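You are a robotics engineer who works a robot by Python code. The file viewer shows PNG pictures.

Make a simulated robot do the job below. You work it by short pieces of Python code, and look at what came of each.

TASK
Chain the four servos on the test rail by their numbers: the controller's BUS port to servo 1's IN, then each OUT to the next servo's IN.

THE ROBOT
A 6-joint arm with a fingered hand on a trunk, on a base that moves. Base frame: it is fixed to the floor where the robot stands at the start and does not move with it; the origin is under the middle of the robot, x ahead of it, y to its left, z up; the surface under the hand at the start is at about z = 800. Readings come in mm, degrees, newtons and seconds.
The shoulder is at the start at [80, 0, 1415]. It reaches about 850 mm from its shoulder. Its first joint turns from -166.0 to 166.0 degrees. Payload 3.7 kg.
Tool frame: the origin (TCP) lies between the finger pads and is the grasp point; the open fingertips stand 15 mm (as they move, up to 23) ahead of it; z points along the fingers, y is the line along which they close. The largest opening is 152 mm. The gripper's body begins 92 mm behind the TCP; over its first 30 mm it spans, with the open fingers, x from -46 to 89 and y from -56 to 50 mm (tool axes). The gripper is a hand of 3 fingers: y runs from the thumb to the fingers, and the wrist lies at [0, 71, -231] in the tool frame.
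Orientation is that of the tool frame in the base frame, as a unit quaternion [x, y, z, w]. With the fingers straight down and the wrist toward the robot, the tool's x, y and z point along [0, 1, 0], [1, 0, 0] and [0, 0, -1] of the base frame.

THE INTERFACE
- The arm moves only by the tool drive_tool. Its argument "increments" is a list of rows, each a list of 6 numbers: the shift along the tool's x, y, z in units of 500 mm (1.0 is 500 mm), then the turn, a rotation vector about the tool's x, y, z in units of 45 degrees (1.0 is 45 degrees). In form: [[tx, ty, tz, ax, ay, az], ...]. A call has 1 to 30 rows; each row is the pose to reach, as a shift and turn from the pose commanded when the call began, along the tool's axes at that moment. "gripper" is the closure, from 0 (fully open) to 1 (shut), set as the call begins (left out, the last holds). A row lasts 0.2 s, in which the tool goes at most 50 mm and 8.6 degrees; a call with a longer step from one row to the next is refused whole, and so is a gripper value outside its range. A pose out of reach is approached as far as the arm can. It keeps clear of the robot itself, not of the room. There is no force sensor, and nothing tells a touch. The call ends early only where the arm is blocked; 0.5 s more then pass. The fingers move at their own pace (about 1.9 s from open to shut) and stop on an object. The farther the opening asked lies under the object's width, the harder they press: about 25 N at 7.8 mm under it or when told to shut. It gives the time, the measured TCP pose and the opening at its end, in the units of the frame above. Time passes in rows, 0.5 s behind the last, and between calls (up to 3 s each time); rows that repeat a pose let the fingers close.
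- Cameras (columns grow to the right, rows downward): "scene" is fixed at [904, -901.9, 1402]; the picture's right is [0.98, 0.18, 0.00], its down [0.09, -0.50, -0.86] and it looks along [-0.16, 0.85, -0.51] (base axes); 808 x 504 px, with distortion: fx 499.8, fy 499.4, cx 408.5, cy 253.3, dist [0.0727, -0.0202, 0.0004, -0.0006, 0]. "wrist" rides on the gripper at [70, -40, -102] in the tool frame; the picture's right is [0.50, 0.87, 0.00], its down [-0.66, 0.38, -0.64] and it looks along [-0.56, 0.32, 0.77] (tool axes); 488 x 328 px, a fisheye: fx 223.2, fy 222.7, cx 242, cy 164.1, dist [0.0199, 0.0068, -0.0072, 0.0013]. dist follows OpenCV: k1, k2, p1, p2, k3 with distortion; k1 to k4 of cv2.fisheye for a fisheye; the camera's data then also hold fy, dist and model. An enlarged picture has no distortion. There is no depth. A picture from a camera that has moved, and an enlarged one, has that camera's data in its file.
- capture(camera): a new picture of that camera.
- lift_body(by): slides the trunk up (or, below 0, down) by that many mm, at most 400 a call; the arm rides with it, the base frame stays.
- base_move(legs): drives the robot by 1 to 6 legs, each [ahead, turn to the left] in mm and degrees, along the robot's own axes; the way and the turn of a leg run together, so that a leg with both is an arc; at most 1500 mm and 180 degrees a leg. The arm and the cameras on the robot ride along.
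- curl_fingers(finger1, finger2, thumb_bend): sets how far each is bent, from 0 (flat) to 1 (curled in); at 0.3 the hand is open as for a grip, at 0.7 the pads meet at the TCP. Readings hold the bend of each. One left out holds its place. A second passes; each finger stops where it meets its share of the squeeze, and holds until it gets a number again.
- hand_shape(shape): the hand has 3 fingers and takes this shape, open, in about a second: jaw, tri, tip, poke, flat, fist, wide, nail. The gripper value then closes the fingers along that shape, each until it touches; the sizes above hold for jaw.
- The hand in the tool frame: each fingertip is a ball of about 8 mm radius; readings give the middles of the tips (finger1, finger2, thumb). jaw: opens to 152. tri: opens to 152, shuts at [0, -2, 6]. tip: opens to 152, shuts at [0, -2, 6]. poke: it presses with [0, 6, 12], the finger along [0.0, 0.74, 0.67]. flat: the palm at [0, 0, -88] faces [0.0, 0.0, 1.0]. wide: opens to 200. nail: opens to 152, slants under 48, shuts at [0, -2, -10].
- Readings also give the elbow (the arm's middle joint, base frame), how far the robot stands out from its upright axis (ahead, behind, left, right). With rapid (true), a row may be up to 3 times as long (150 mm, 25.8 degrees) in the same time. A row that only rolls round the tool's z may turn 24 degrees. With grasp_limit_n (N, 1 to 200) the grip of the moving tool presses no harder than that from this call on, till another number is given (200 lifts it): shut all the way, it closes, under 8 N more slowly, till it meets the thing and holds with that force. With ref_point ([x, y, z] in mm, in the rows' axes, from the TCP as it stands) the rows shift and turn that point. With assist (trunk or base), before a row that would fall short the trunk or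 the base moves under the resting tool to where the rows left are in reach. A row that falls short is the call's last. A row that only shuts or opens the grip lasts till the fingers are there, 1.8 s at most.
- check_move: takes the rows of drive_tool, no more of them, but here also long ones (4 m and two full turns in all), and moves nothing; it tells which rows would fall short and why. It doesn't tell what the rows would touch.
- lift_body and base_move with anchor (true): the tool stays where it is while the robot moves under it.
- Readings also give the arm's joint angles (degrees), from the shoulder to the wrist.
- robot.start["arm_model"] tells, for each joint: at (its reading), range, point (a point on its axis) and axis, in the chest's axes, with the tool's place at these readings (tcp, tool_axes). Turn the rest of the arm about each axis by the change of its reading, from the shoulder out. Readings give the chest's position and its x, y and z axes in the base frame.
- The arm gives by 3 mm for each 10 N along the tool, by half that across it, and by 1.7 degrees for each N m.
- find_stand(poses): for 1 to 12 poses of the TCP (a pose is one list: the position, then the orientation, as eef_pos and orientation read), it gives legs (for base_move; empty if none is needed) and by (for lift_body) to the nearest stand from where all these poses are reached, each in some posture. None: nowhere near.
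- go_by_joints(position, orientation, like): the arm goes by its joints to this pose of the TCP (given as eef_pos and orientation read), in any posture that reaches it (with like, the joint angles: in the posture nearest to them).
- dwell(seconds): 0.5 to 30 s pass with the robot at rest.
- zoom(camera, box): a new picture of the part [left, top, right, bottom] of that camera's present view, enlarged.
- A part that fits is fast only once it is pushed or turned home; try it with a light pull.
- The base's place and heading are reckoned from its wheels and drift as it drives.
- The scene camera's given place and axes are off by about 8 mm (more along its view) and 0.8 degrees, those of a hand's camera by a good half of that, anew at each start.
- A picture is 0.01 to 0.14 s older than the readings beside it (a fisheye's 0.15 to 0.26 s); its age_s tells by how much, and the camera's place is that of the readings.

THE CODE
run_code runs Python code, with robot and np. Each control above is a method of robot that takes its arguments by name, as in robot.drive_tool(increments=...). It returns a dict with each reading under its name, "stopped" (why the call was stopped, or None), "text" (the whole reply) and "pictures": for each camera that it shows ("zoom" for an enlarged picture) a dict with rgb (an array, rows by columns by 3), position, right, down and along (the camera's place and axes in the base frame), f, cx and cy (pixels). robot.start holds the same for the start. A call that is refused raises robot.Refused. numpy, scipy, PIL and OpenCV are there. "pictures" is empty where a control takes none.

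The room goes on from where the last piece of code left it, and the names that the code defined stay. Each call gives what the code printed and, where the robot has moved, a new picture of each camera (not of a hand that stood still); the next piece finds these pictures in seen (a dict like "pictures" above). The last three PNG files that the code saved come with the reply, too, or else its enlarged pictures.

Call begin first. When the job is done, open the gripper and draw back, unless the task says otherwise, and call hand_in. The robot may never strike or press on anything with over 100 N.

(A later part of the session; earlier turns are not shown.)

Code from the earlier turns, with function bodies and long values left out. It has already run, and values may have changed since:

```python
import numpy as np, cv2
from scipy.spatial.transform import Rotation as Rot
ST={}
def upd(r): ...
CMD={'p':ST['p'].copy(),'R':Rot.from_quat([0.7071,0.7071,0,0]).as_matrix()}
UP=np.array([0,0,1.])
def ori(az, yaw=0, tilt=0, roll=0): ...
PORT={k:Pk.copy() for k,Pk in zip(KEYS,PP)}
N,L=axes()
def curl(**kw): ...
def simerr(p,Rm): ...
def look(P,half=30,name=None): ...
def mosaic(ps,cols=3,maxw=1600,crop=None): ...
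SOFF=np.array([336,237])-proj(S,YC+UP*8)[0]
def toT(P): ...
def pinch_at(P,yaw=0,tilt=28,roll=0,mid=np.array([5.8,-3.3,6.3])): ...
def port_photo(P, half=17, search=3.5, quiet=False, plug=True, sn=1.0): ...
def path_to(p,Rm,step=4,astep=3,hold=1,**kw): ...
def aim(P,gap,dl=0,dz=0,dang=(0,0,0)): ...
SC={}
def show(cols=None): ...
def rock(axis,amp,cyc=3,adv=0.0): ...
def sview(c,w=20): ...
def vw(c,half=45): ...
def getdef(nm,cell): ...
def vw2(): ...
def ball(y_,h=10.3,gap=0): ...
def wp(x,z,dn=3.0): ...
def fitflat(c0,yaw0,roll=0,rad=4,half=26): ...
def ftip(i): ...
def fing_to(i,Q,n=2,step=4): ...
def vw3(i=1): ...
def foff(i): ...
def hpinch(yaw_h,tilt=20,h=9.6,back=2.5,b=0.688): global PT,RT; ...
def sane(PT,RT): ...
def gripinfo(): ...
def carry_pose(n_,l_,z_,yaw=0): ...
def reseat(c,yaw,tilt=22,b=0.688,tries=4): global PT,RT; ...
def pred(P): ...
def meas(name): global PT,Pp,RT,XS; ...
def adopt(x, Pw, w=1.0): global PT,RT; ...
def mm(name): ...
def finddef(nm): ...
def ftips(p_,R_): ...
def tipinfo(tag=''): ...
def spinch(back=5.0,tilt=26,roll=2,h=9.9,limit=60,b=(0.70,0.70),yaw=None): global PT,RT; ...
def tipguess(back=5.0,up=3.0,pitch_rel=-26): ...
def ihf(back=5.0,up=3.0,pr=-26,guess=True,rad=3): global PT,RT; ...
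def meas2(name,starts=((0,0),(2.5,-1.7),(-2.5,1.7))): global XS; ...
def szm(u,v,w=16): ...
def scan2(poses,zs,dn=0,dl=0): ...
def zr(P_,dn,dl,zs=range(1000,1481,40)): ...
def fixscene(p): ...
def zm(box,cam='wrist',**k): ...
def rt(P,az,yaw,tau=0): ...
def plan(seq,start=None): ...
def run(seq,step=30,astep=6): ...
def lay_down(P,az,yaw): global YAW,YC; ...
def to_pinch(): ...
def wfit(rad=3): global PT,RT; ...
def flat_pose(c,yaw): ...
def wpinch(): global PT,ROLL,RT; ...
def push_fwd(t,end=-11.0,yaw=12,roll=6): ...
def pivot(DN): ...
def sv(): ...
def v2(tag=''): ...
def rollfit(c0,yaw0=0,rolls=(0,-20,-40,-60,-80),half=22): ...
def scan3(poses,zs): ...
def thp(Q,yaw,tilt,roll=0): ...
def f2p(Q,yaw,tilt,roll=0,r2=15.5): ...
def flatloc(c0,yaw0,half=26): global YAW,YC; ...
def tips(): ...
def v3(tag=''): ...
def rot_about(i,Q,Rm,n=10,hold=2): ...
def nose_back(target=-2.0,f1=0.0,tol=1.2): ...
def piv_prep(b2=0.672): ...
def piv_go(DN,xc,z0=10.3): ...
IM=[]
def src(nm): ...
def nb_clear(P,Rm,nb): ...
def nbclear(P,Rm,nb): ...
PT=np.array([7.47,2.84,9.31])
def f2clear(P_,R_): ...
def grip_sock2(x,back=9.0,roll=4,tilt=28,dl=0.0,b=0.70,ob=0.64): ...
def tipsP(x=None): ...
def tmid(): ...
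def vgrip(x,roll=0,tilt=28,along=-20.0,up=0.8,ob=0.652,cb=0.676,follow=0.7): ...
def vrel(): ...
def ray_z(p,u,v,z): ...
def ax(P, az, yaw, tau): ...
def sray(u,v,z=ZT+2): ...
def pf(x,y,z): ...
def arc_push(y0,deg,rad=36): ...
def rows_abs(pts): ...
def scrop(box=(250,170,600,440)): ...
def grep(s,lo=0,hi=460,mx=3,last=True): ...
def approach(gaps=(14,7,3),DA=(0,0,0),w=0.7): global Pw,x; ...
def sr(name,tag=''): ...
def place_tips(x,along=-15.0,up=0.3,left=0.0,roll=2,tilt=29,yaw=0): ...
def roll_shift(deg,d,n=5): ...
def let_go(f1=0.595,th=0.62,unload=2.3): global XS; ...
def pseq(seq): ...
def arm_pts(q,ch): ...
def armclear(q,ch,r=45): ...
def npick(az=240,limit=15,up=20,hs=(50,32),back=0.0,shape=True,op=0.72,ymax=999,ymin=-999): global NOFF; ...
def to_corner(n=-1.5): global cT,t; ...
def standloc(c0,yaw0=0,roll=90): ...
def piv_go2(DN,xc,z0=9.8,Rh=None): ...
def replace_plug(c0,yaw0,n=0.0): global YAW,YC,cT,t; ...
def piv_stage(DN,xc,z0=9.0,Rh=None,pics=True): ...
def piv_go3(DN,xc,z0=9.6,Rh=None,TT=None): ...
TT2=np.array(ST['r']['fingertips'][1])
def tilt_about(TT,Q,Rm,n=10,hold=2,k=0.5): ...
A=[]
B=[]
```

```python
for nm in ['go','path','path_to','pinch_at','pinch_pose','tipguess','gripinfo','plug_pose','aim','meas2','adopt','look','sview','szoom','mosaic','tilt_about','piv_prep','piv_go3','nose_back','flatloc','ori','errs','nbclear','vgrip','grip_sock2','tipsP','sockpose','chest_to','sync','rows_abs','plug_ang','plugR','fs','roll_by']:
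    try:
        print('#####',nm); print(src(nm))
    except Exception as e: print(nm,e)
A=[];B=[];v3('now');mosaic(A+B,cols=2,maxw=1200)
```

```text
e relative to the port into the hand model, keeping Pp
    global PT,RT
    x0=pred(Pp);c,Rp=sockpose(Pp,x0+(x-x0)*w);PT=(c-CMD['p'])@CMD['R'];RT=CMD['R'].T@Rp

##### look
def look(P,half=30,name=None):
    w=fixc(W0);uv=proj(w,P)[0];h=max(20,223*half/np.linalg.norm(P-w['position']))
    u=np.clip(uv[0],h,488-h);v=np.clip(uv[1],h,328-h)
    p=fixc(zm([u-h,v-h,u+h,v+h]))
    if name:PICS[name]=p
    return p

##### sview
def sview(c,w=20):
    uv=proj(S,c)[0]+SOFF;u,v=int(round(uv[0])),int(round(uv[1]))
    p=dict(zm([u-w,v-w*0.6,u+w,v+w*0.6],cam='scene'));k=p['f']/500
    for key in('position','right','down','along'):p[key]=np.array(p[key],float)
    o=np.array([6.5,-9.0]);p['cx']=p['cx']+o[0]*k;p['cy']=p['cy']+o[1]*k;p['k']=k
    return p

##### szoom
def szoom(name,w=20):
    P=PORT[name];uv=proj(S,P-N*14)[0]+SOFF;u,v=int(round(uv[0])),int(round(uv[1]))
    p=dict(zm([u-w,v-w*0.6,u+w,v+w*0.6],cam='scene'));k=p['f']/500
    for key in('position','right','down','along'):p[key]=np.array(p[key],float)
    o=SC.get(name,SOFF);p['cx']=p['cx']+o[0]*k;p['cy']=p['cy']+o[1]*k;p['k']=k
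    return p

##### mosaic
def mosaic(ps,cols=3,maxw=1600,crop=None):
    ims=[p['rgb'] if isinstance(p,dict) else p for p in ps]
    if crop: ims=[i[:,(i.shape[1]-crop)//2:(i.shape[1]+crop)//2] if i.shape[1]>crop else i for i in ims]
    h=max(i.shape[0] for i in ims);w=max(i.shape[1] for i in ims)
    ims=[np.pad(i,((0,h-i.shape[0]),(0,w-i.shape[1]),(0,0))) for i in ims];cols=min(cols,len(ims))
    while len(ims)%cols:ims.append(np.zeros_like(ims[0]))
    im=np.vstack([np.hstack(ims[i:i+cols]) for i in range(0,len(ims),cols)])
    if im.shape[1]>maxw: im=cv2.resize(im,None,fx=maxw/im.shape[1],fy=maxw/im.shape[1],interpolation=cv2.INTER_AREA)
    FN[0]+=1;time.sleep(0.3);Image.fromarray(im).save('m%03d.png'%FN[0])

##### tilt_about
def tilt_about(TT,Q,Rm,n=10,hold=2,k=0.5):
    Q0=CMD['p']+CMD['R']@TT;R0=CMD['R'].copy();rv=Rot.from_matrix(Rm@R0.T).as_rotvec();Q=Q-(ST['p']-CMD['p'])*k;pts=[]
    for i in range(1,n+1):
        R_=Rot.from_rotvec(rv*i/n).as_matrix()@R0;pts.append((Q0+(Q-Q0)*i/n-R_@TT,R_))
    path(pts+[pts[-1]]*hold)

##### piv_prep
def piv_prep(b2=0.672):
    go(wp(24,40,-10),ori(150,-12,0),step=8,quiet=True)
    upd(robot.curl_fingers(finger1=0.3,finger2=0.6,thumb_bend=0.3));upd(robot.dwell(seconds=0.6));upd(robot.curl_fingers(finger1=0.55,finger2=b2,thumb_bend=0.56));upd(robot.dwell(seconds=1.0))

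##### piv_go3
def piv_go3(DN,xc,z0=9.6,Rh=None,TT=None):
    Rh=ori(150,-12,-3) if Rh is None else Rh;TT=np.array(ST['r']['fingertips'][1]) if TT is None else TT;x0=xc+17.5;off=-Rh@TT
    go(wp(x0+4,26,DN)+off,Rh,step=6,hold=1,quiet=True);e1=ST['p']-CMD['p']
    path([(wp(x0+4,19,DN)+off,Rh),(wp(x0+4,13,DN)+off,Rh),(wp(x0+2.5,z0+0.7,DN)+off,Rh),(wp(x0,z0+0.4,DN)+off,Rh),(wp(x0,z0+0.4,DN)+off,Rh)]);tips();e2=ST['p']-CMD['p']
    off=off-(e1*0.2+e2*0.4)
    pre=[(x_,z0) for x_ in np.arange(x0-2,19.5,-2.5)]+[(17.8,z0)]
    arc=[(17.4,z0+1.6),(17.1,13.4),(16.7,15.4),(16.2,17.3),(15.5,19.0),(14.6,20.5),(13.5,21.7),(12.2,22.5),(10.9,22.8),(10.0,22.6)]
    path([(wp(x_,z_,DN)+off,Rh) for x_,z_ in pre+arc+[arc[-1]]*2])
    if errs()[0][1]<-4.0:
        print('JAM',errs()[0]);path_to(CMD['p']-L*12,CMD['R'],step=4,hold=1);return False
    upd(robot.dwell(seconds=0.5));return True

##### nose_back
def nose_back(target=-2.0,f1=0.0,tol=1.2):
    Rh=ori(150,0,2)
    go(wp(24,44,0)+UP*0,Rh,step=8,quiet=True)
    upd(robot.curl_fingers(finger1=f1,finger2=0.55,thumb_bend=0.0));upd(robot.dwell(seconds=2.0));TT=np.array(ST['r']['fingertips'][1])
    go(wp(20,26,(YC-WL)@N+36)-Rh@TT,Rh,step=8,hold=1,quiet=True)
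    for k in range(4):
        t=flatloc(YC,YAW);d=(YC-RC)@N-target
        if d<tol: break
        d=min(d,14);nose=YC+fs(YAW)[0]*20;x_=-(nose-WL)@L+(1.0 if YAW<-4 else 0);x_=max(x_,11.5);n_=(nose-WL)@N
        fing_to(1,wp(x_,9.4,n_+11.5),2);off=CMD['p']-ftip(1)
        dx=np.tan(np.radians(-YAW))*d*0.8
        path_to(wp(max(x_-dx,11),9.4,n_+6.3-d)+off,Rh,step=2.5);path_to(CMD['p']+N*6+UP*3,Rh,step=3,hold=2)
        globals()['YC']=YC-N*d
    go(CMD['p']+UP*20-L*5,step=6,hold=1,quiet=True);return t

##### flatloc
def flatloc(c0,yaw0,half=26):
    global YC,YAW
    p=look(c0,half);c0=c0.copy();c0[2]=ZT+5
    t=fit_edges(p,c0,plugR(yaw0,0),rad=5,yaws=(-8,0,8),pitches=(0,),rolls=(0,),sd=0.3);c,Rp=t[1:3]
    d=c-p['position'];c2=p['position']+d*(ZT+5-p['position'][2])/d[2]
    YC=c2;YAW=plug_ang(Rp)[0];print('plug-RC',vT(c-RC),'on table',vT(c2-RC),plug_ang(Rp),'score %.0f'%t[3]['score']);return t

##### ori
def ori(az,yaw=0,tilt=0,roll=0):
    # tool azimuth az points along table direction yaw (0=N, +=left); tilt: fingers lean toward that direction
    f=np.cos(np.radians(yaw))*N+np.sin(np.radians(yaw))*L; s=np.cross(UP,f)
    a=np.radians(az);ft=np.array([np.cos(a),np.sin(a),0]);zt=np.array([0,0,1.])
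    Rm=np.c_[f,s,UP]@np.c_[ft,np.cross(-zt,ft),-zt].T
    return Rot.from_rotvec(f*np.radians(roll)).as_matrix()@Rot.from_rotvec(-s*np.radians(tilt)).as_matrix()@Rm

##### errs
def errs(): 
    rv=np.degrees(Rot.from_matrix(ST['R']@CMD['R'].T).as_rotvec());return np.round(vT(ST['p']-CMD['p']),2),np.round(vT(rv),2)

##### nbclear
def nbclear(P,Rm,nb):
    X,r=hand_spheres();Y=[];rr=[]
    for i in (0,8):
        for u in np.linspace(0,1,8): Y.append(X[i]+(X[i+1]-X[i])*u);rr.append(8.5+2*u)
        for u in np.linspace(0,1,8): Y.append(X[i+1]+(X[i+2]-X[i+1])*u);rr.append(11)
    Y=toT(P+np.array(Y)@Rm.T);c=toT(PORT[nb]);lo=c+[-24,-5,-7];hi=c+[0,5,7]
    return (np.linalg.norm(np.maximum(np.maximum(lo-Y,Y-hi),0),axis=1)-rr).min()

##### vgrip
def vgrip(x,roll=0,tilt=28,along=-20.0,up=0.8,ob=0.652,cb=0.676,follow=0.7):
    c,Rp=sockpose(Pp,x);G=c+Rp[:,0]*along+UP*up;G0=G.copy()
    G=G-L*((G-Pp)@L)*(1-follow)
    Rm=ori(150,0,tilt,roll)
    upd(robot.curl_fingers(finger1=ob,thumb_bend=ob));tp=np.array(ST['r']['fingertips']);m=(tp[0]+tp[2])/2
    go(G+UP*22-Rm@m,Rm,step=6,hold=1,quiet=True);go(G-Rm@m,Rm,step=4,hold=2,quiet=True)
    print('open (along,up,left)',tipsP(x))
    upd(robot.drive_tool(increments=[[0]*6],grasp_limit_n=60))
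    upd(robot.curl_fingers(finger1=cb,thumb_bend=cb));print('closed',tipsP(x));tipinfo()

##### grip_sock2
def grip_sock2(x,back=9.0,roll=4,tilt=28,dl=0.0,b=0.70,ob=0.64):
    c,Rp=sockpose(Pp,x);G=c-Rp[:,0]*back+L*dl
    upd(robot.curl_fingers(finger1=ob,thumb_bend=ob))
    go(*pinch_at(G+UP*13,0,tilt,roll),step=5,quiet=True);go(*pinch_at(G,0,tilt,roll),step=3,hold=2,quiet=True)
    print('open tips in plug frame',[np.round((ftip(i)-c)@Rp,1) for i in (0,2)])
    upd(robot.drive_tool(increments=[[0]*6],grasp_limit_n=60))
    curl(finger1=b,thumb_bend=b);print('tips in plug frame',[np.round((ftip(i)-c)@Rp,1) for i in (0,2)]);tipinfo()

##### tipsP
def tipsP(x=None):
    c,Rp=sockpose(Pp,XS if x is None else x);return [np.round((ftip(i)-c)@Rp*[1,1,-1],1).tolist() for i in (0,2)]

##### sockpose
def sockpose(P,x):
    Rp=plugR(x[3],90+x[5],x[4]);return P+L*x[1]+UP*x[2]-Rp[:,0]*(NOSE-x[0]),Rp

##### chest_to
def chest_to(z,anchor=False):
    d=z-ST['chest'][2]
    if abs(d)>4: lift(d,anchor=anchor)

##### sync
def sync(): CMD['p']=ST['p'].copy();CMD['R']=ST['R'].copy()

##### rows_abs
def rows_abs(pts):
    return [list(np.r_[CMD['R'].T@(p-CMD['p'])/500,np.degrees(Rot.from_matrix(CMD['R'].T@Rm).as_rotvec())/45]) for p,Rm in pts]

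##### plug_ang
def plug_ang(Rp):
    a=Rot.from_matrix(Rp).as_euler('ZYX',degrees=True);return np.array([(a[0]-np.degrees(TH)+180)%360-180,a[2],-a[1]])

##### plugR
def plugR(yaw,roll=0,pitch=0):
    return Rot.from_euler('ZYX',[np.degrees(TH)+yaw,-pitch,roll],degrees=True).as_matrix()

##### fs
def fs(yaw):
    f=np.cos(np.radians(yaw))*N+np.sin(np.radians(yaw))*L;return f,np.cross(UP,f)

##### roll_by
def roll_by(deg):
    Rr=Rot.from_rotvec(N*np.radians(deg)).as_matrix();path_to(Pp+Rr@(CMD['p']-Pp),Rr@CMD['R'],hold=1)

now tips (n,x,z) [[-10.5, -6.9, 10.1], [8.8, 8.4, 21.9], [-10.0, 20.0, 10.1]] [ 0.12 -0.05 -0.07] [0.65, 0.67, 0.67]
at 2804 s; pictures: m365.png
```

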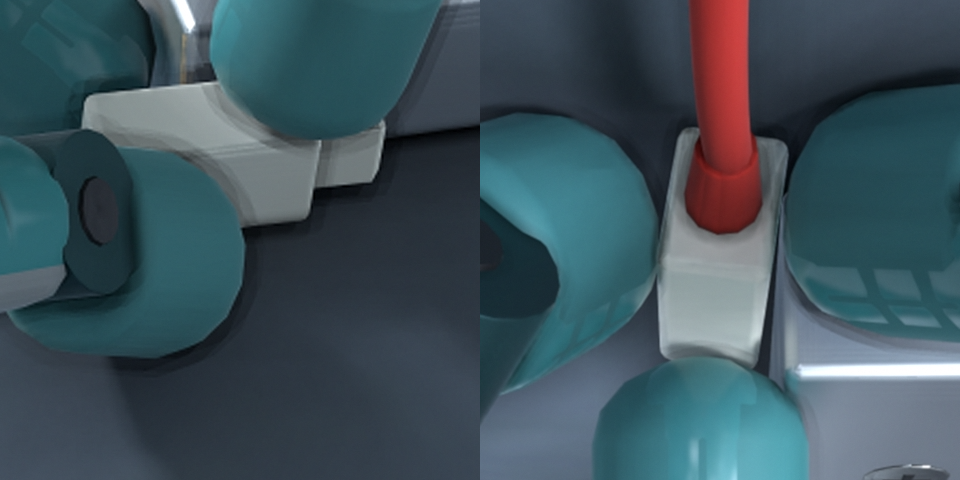

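```python
A=[];B=[]
curl(finger1=0.675,thumb_bend=0.69);upd(robot.dwell(seconds=0.5));tipinfo('a');v3('a')
curl(finger1=0.69,thumb_bend=0.70);upd(robot.dwell(seconds=0.5));tipinfo('b');v3('b')
mosaic(A+B,cols=2,maxw=1000)
for nm in ['go','path','path_to','pinch_at','pinch_pose','tipguess','gripinfo','plug_pose','aim','meas2']:
    print('#####',nm); print(src(nm))
```

```text
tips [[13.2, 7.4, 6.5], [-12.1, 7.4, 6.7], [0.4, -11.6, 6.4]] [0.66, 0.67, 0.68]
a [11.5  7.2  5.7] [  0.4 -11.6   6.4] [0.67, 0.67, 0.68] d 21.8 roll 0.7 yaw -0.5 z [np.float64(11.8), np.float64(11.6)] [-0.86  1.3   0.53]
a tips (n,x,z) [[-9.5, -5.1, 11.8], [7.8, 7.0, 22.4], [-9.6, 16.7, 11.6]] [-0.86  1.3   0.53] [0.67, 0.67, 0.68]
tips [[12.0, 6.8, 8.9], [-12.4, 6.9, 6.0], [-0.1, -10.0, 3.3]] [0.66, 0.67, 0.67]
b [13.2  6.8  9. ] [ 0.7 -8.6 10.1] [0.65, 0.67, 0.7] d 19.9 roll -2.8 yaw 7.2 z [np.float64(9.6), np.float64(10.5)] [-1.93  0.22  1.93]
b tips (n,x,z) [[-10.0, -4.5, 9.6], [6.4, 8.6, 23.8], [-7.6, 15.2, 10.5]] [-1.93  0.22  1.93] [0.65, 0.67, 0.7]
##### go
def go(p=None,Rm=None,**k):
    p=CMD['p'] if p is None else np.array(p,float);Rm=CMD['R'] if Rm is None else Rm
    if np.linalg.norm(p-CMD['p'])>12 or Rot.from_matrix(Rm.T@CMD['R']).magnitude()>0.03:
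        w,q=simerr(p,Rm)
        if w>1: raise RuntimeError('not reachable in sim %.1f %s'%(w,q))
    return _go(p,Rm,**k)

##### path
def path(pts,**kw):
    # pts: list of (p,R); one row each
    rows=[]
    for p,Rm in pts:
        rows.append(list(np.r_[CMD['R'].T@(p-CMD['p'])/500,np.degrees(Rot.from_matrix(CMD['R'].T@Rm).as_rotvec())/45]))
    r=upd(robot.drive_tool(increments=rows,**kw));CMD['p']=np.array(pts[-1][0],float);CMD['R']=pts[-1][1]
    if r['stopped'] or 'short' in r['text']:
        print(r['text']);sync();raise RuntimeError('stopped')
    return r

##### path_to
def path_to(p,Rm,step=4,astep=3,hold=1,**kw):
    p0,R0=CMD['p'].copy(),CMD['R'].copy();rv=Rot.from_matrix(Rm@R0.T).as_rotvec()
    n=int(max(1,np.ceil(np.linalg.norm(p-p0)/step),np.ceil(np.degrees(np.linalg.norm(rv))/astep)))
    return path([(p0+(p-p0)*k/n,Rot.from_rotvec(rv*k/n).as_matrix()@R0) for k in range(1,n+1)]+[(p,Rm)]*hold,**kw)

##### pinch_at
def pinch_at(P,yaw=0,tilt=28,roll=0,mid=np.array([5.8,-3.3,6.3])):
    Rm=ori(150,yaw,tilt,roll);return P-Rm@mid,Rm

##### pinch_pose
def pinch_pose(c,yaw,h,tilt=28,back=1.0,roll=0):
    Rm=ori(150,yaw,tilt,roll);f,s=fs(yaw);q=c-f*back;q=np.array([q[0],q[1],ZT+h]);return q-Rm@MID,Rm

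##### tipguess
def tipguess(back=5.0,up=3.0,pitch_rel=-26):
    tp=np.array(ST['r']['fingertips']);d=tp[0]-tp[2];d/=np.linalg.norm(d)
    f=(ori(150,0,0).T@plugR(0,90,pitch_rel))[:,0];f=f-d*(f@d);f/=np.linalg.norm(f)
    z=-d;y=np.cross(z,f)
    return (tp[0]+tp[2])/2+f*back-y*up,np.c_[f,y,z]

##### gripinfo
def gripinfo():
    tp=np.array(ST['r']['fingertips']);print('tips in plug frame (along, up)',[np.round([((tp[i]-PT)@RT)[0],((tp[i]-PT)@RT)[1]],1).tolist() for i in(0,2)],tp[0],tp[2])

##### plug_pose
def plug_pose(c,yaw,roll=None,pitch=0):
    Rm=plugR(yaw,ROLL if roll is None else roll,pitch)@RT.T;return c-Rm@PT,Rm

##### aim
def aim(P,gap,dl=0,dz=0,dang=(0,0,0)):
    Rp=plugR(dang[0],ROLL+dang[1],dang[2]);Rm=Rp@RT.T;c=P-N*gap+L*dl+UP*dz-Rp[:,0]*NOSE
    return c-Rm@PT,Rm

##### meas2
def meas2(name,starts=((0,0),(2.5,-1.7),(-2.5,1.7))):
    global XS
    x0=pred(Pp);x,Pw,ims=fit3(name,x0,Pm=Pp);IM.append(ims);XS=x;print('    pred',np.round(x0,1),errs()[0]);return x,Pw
at 2808 s; pictures: scene, wrist, m366.png
```

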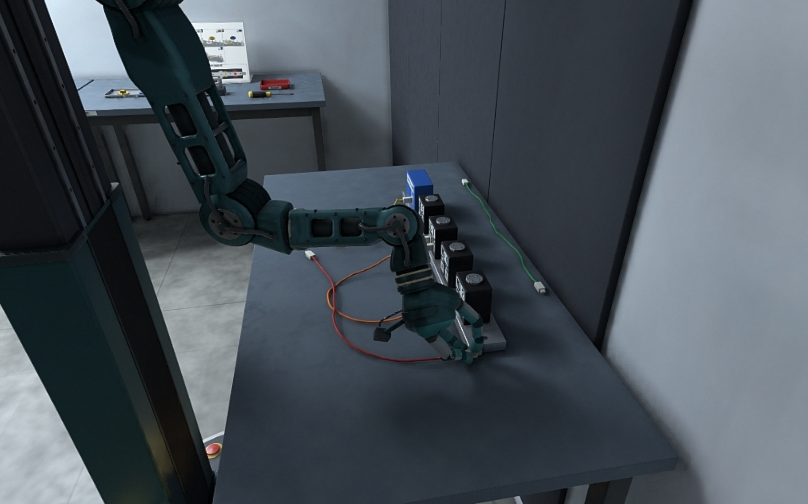

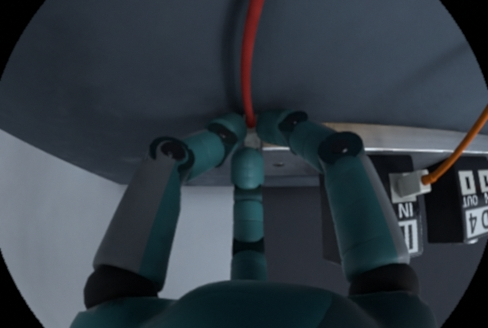

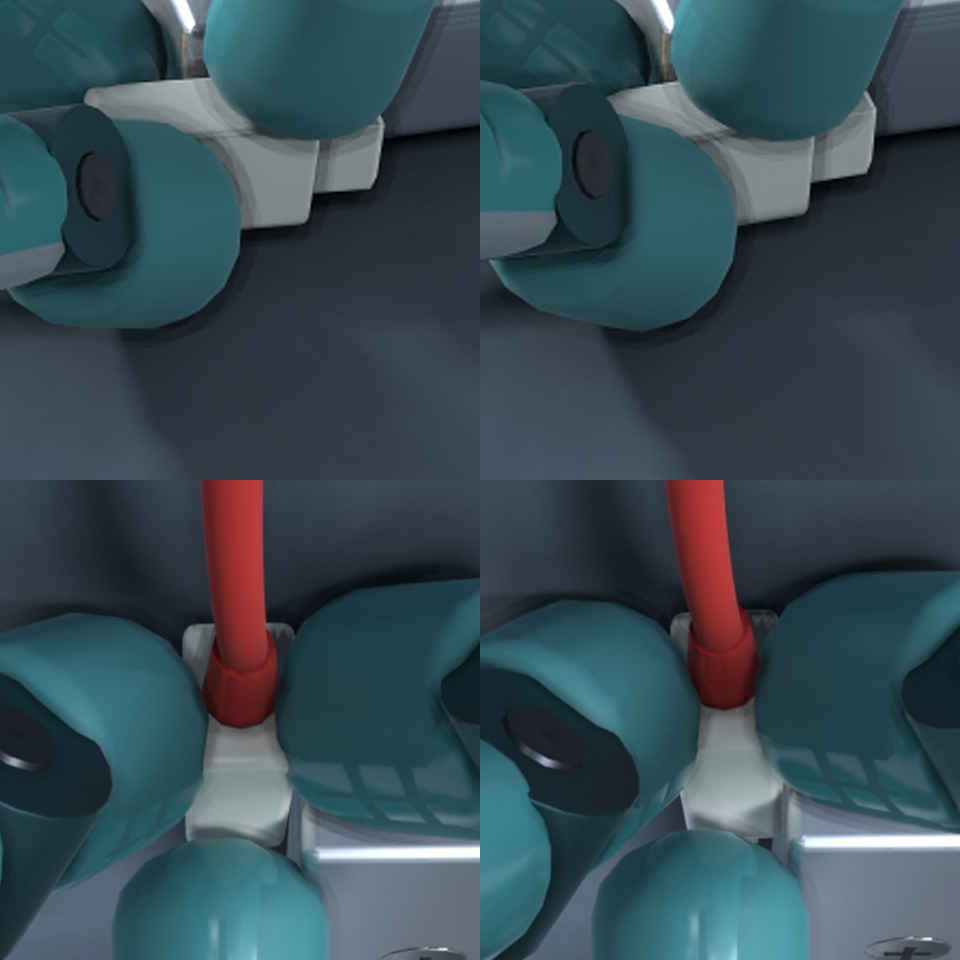

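```python
A=[];B=[]
curl(finger2=0.0);upd(robot.dwell(seconds=1.0));tipinfo('f2 open');v3('c')
path_to(CMD['p']-N*14+UP*3-L*2,CMD['R'],step=3,hold=1)
path_to(CMD['p']-N*22+UP*3,CMD['R'],step=4,hold=2);upd(robot.dwell(seconds=0.6));tipinfo('back')
ROLL=90
t=ihf(8.5,3.3,pr=-34)
c=ST['p']+ST['R']@PT
p=look(c,24);s=sview(c,12)
print(src('ovim'))
mosaic([A[0],B[0],s['rgb'][14:494,164:644],p['rgb'][4:484,4:484]],cols=2,maxw=1000)
```

```text
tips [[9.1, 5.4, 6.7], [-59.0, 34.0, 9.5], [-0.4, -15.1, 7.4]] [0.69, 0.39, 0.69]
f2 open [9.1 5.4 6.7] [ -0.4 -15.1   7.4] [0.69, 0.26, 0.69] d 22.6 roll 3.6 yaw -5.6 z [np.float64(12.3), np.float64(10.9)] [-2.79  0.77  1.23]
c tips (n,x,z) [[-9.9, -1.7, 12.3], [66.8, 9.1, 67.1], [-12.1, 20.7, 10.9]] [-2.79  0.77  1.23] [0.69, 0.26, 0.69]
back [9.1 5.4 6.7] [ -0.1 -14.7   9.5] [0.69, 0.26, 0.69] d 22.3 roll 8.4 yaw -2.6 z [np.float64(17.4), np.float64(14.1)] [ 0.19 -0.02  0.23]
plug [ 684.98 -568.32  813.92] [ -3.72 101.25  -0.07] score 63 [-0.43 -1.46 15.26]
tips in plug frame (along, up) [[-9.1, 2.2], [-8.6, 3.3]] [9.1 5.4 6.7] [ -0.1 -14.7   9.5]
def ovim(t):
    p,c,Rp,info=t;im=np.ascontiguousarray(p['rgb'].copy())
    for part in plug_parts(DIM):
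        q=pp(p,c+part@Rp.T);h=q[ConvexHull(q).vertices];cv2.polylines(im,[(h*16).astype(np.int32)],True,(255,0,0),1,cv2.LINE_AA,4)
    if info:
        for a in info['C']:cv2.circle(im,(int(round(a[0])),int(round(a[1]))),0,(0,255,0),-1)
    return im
at 2814 s; pictures: scene, wrist, m367.png
```

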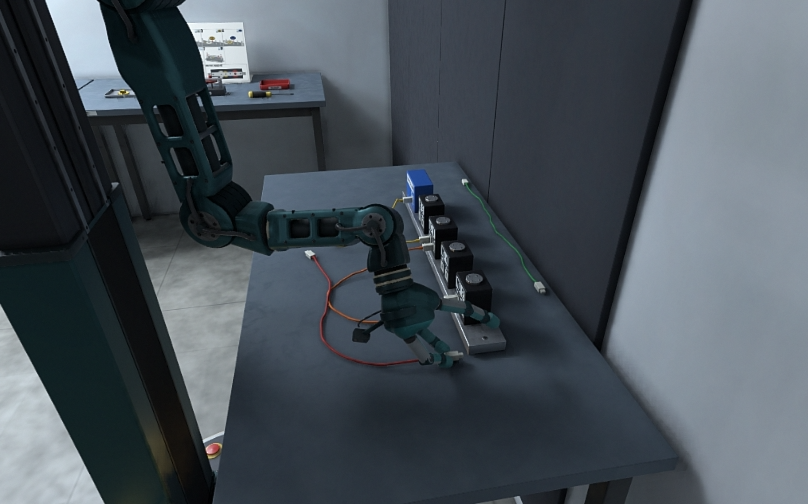

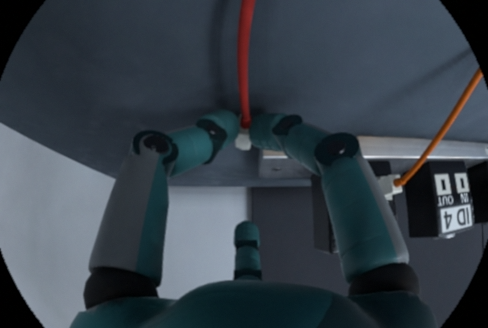

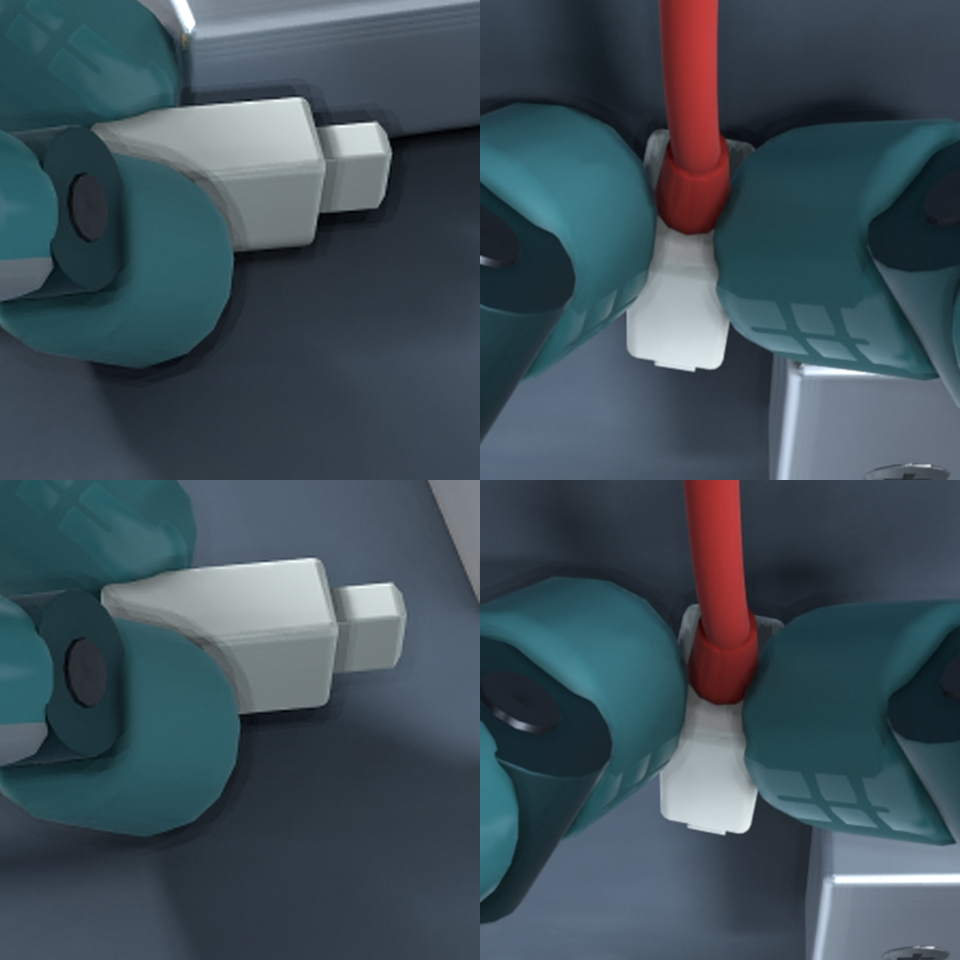

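```python
print(src('hand_spheres'));print(src('fit3'));print(src('pred'))
name='2OUT';Pp=PORT[name].copy()
for g in (3,0,-8):
    p_,R_=aim(Pp,g);print(g,toT(p_),'clear',nbclear(p_,R_,'2IN'),simerr(p_,R_))
p_,R_=aim(Pp,-8)
print(np.degrees(Rot.from_matrix(R_@ori(150,0,28,0).T).as_rotvec())@np.c_[N,L,UP])
for roll in (-10,0,10,20):
  for tilt in (20,28,34):
    for yaw in (-6,0,6):
        p_,R_=pinch_at(Pp-N*21+UP*2,yaw,tilt,roll);print(roll,tilt,yaw,round(nbclear(p_,R_,'2IN'),1),end=' | ')
    print()
```

```text
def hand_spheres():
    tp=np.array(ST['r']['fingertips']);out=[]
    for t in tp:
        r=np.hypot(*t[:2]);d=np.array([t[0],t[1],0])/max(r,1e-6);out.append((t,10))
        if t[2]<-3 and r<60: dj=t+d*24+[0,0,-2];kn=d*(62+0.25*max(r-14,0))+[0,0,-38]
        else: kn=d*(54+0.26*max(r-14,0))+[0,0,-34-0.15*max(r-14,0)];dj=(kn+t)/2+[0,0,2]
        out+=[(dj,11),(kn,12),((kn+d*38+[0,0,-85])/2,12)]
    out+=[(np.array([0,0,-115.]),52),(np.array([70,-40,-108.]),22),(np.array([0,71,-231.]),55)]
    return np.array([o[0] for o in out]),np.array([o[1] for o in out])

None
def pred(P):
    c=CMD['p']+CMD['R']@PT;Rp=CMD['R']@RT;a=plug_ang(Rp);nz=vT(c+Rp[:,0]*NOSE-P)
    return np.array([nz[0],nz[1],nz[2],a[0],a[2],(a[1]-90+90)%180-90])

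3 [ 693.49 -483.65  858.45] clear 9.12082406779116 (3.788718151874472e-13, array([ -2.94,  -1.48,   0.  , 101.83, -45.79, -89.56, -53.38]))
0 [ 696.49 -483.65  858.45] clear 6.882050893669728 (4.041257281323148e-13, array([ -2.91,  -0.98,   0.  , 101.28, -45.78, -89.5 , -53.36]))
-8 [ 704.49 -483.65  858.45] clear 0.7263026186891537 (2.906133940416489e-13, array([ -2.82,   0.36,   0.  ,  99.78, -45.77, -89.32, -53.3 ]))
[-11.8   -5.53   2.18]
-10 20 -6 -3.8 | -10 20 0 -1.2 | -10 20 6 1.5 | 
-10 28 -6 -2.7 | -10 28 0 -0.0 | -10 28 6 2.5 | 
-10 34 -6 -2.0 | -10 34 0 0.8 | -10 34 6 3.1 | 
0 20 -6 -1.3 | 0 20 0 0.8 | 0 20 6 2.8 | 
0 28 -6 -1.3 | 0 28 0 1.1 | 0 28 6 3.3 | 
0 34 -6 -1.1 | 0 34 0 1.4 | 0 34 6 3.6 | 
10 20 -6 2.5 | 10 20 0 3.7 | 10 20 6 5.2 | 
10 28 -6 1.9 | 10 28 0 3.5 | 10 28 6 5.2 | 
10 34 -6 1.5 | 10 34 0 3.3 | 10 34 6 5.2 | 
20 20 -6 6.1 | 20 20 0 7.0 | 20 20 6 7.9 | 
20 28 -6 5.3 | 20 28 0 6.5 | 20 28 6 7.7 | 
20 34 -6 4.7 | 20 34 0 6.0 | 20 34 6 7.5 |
at 2814 s; pictures: none, as the robot has not moved
```

```python
for P_ in [(680,-566,835),(678,-562,858),(678,-520,856)]:
    path_to(*carry_pose(*P_),step=6,astep=3,hold=0)
path_to(*aim(Pp,22),step=5,hold=2);upd(robot.dwell(seconds=0.6));tipinfo()
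t=ihf(guess=False)
Pp=port_photo(PORT[name])
IM.clear();sr(name);show()
```

```text
[7.9 5.  6.3] [ -0.1 -14.7   9.5] [0.69, 0.0, 0.69] d 21.5 roll -0.5 yaw -0.1 z [np.float64(49.2), np.float64(49.4)] [0.19 0.58 0.85]
plug [ 682.82 -487.74  846.55] [-0.42 90.34  0.62] score 60 [-0.53 -2.19 15.67]
tips in plug frame (along, up) [[-8.6, 3.6], [-8.5, 3.9]] [7.9 5.  6.3] [ -0.1 -14.7   9.5]
port offset [ 2.2  -1.22 -0.24] corr 0.90 58 med px 0.06
     [0.19 0.58 0.85] [7.9, 5.0, 6.3] [-0.1, -14.7, 9.5]
at 2821 s; pictures: scene, wrist, m368.png
```

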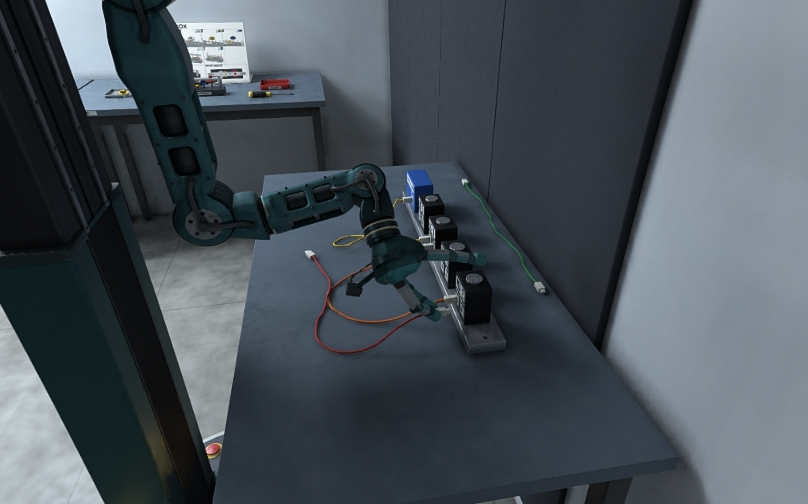

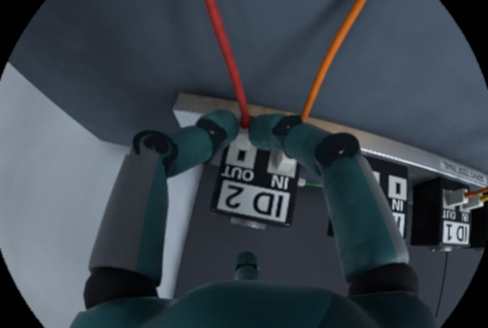

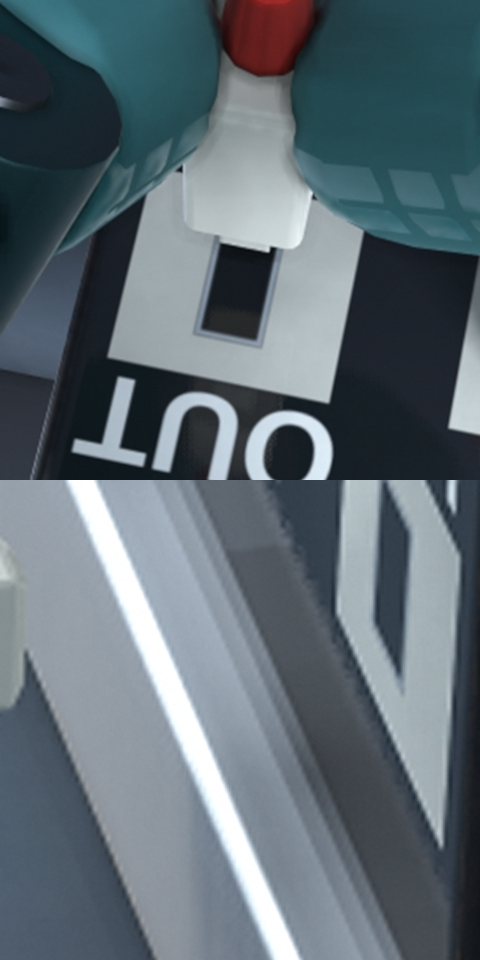

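```python
print(SC,SOFF)
if '2OUT' not in SC and '2IN' in SC: SC['2OUT']=np.array(SC['2IN']).copy()
IM.clear()
approach((14,7,3))
show()
```

```text
{'1OUT': array([ 6.56, -9.74]), '4IN': array([  6.75, -10.05]), '4OUT': array([  6.79, -10.3 ]), '2IN': array([  7.01, -10.73]), '2OUT': array([  7.04, -11.07]), '1IN': array([ 6.49, -9.57]), 'BUS': array([ 6.06, -9.06]), '3IN': array([ 6.28, -9.21]), '3OUT': array([ 6.34, -9.3 ])} [ 8.79 -8.13]
2OUT depth -10.7  l 1.6 z -0.2  yaw 1.4 pitch 0.8 roll 1.6 score 85 [67, 63] port [ 1.7 -1.7 -0.2]
    pred [-14.  -0.   0.  -0.  -0.  -0.] [-1.36  0.74 -0.17]
2OUT depth -6.6  l 0.8 z 0.9  yaw 0.8 pitch 0.5 roll -1.1 score 85 [71, 50] port [ 1.5 -2.2 -0.9]
    pred [-7. -0.  0. -0. -0. -0.] [0.38 0.48 0.29]
2OUT depth -3.4  l -0.4 z -0.9  yaw 0.5 pitch -1.3 roll -0.5 score 56 [29, 43] port [ 2.  -1.6 -0.2]
    pred [-3. -0.  0. -0. -0. -0.] [-0.65  0.48  0.03]
at 2826 s; pictures: scene, wrist, m369.png
```

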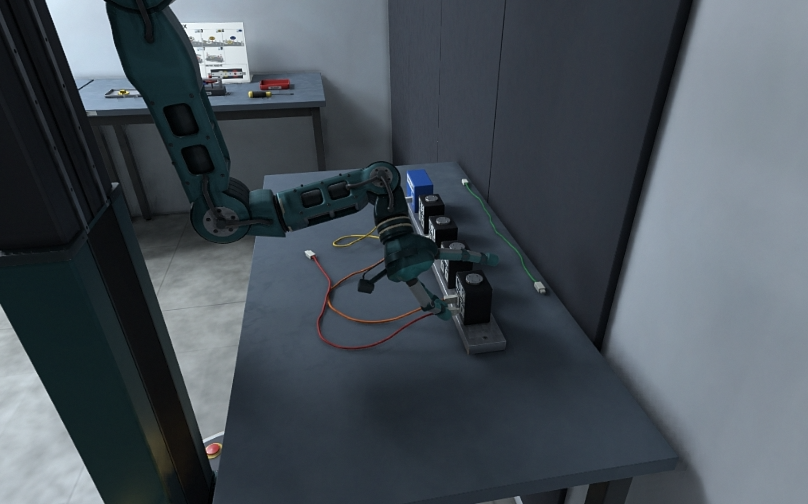

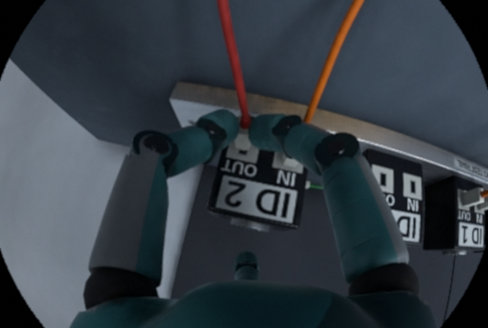

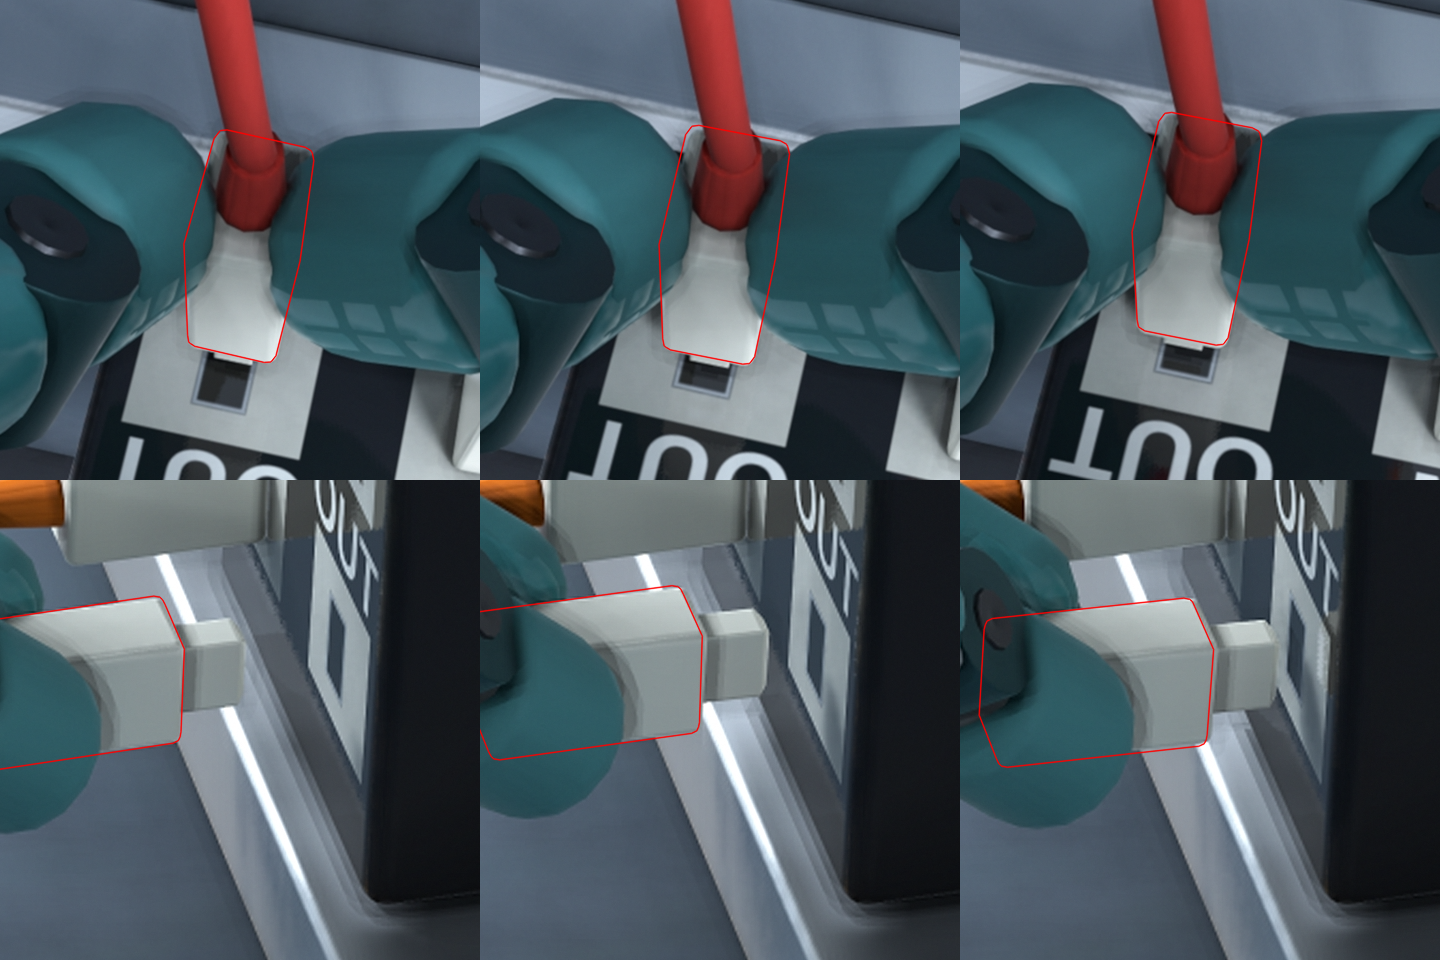

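```python
IM.clear()
path_to(*aim(Pp,1.5),step=1.5,hold=2);upd(robot.dwell(seconds=0.5));x,Pw=meas2(name)
```

```text
2OUT depth -1.2  l -0.0 z -0.3  yaw -0.7 pitch -0.1 roll -0.7 score 60 [40, 45] port [ 2.2 -2.   0. ]
    pred [-1.5 -0.   0.  -0.  -0.  -0. ] [-0.87  1.38 -0.44]
at 2827 s; pictures: scene, wrist, 4361_zoom.png, 4362_zoom.png, 4363_zoom.png
```

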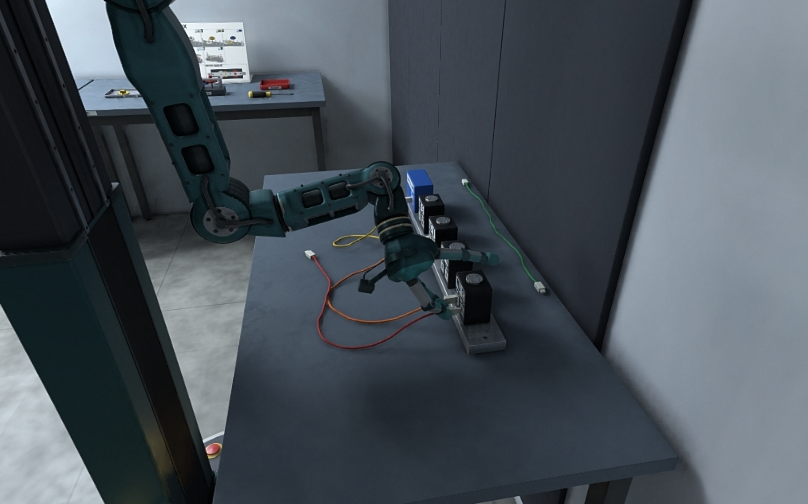

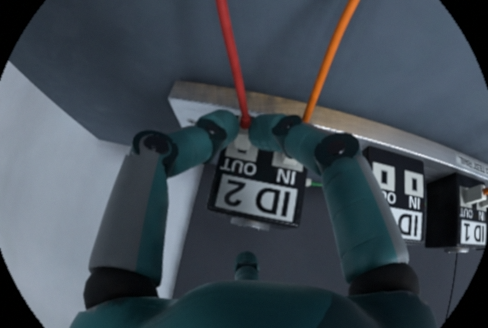

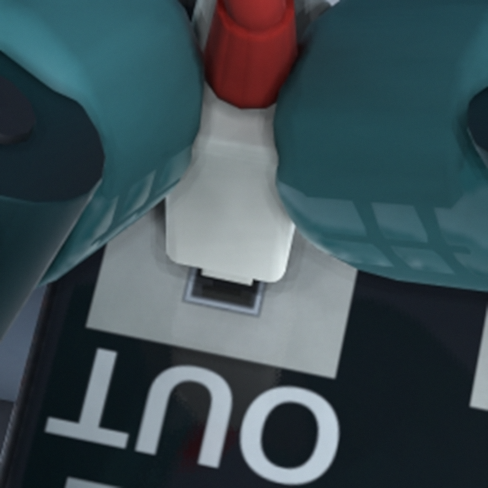

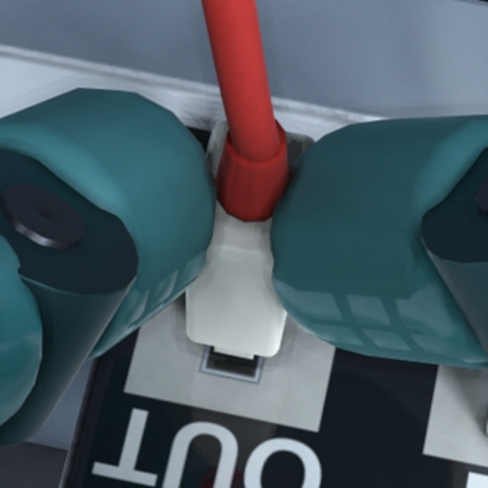

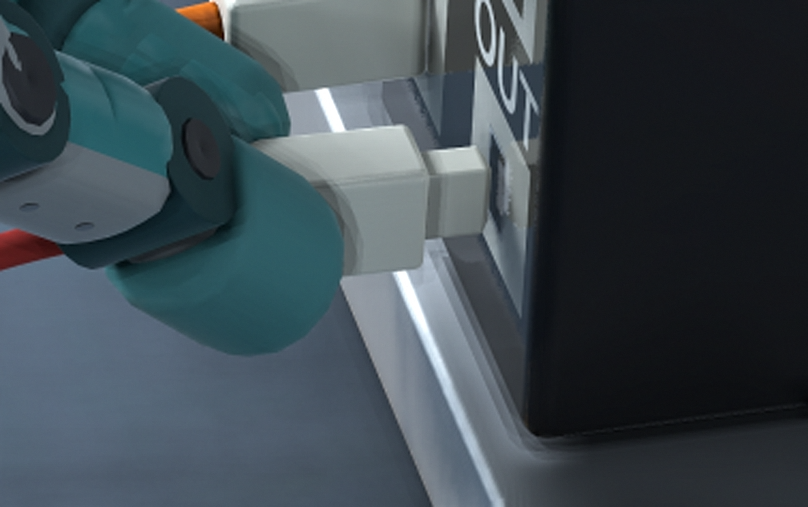

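```python
sr(name);show()
```

```text
[-0.87  1.38 -0.44] [7.9, 5.0, 6.3] [-0.1, -14.7, 9.5]
at 2827 s; pictures: m370.png
```

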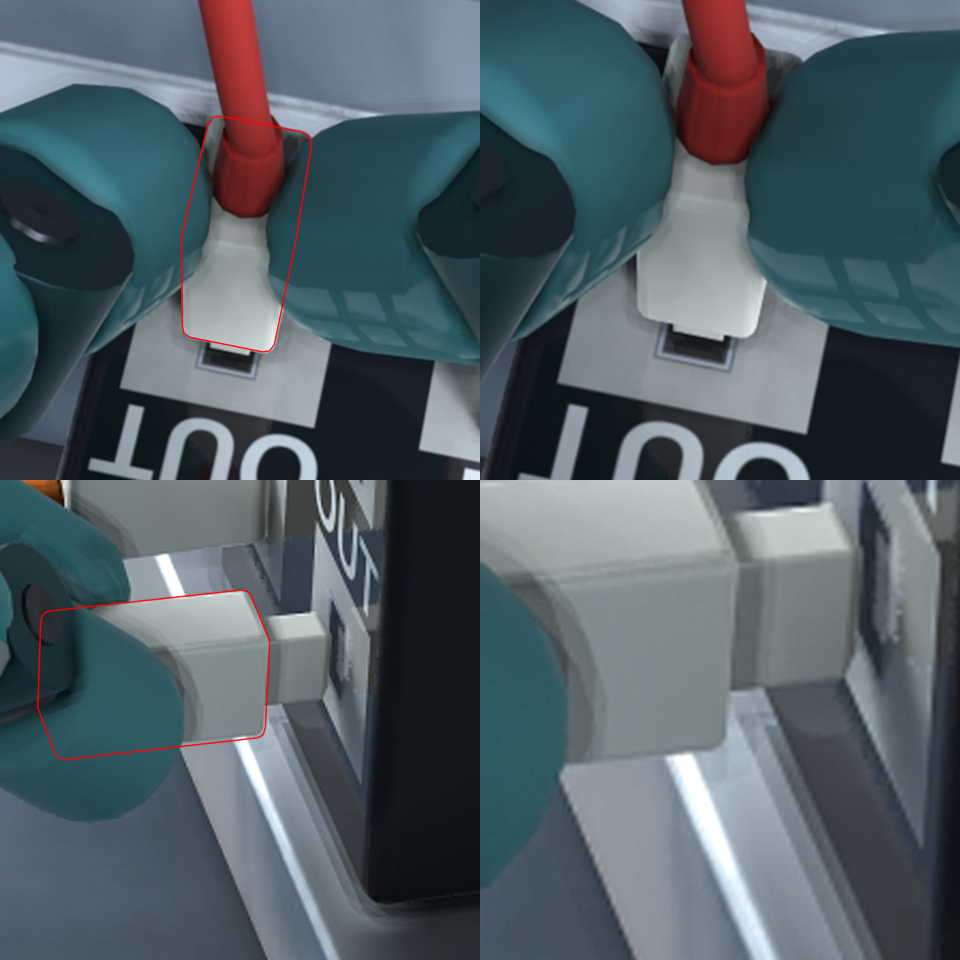

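```python
IM.clear()
path_to(CMD['p']+N*3.5,CMD['R'],step=1.2,hold=2);upd(robot.dwell(seconds=0.5));sr(name,'a')
path_to(CMD['p']+N*2.5,CMD['R'],step=1.2,hold=2);upd(robot.dwell(seconds=0.5));sr(name,'b')
show()
```

```text
a [-0.96  2.4   0.16] [7.9, 5.0, 6.3] [-0.1, -14.7, 9.5]
    b [-3.36  0.75 -0.94] [7.9, 5.0, 6.3] [-0.1, -14.7, 9.5]
at 2830 s; pictures: scene, wrist, m371.png
```

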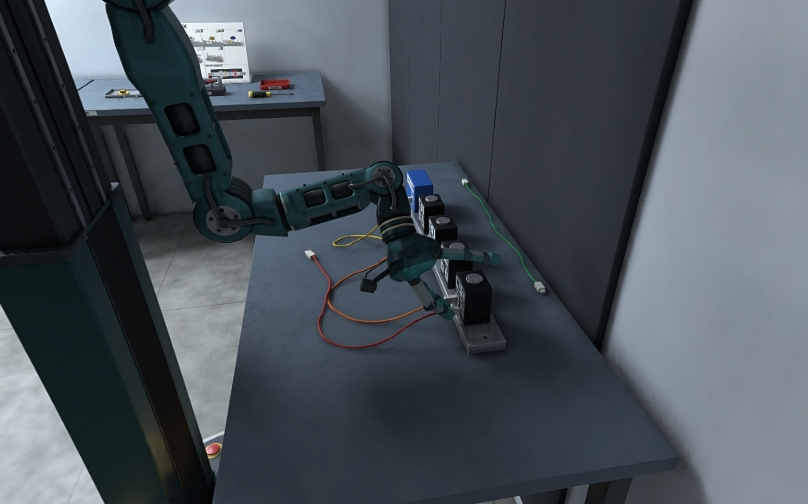

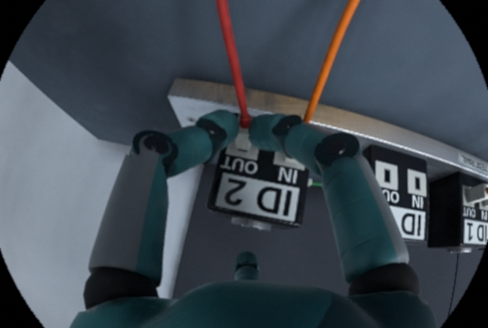

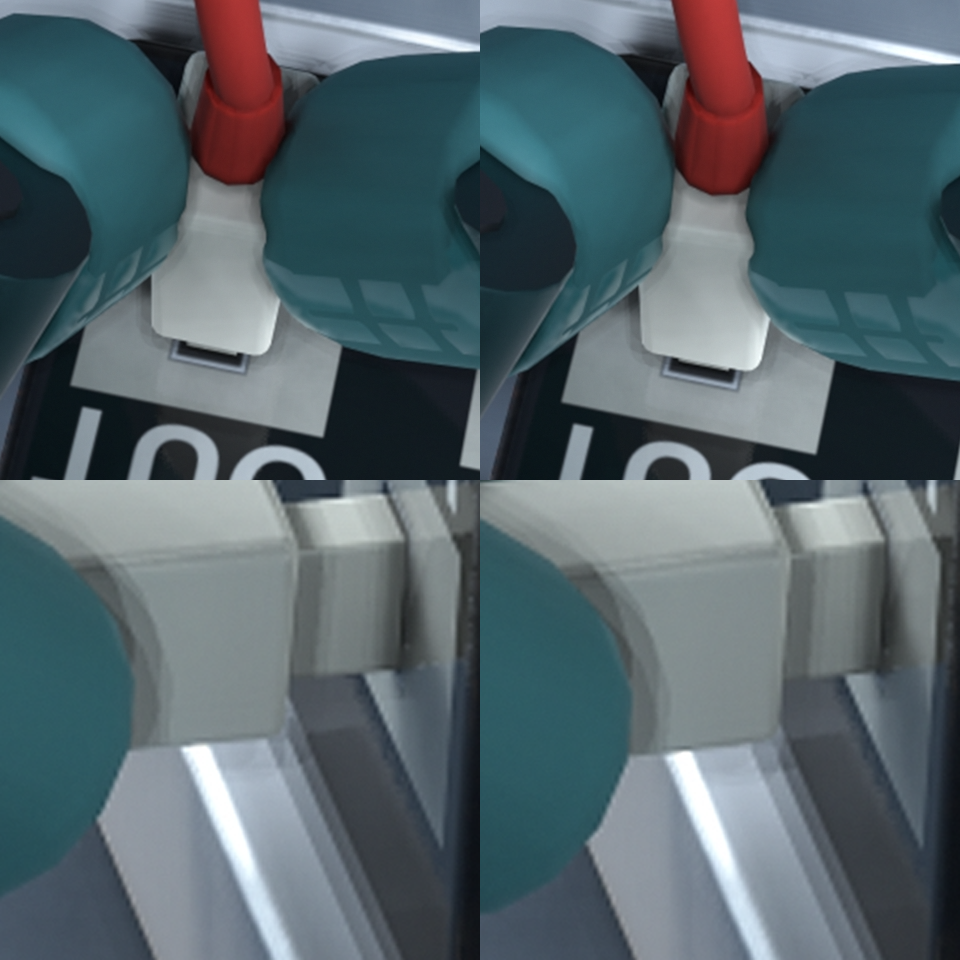

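```python
IM.clear()
rock(L,2.0,4,0.3);upd(robot.dwell(seconds=0.5));sr(name,'a')
rock(L,2.2,4,0.8);upd(robot.dwell(seconds=0.5));sr(name,'b')
show()
```

```text
a [-2.32  0.33  0.06] [8.2, 5.0, 6.4] [-0.1, -14.7, 9.5]
    b [-1.1   0.82 -0.14] [8.2, 5.0, 6.4] [-0.1, -14.7, 9.5]
at 2842 s; pictures: scene, wrist, m372.png
```

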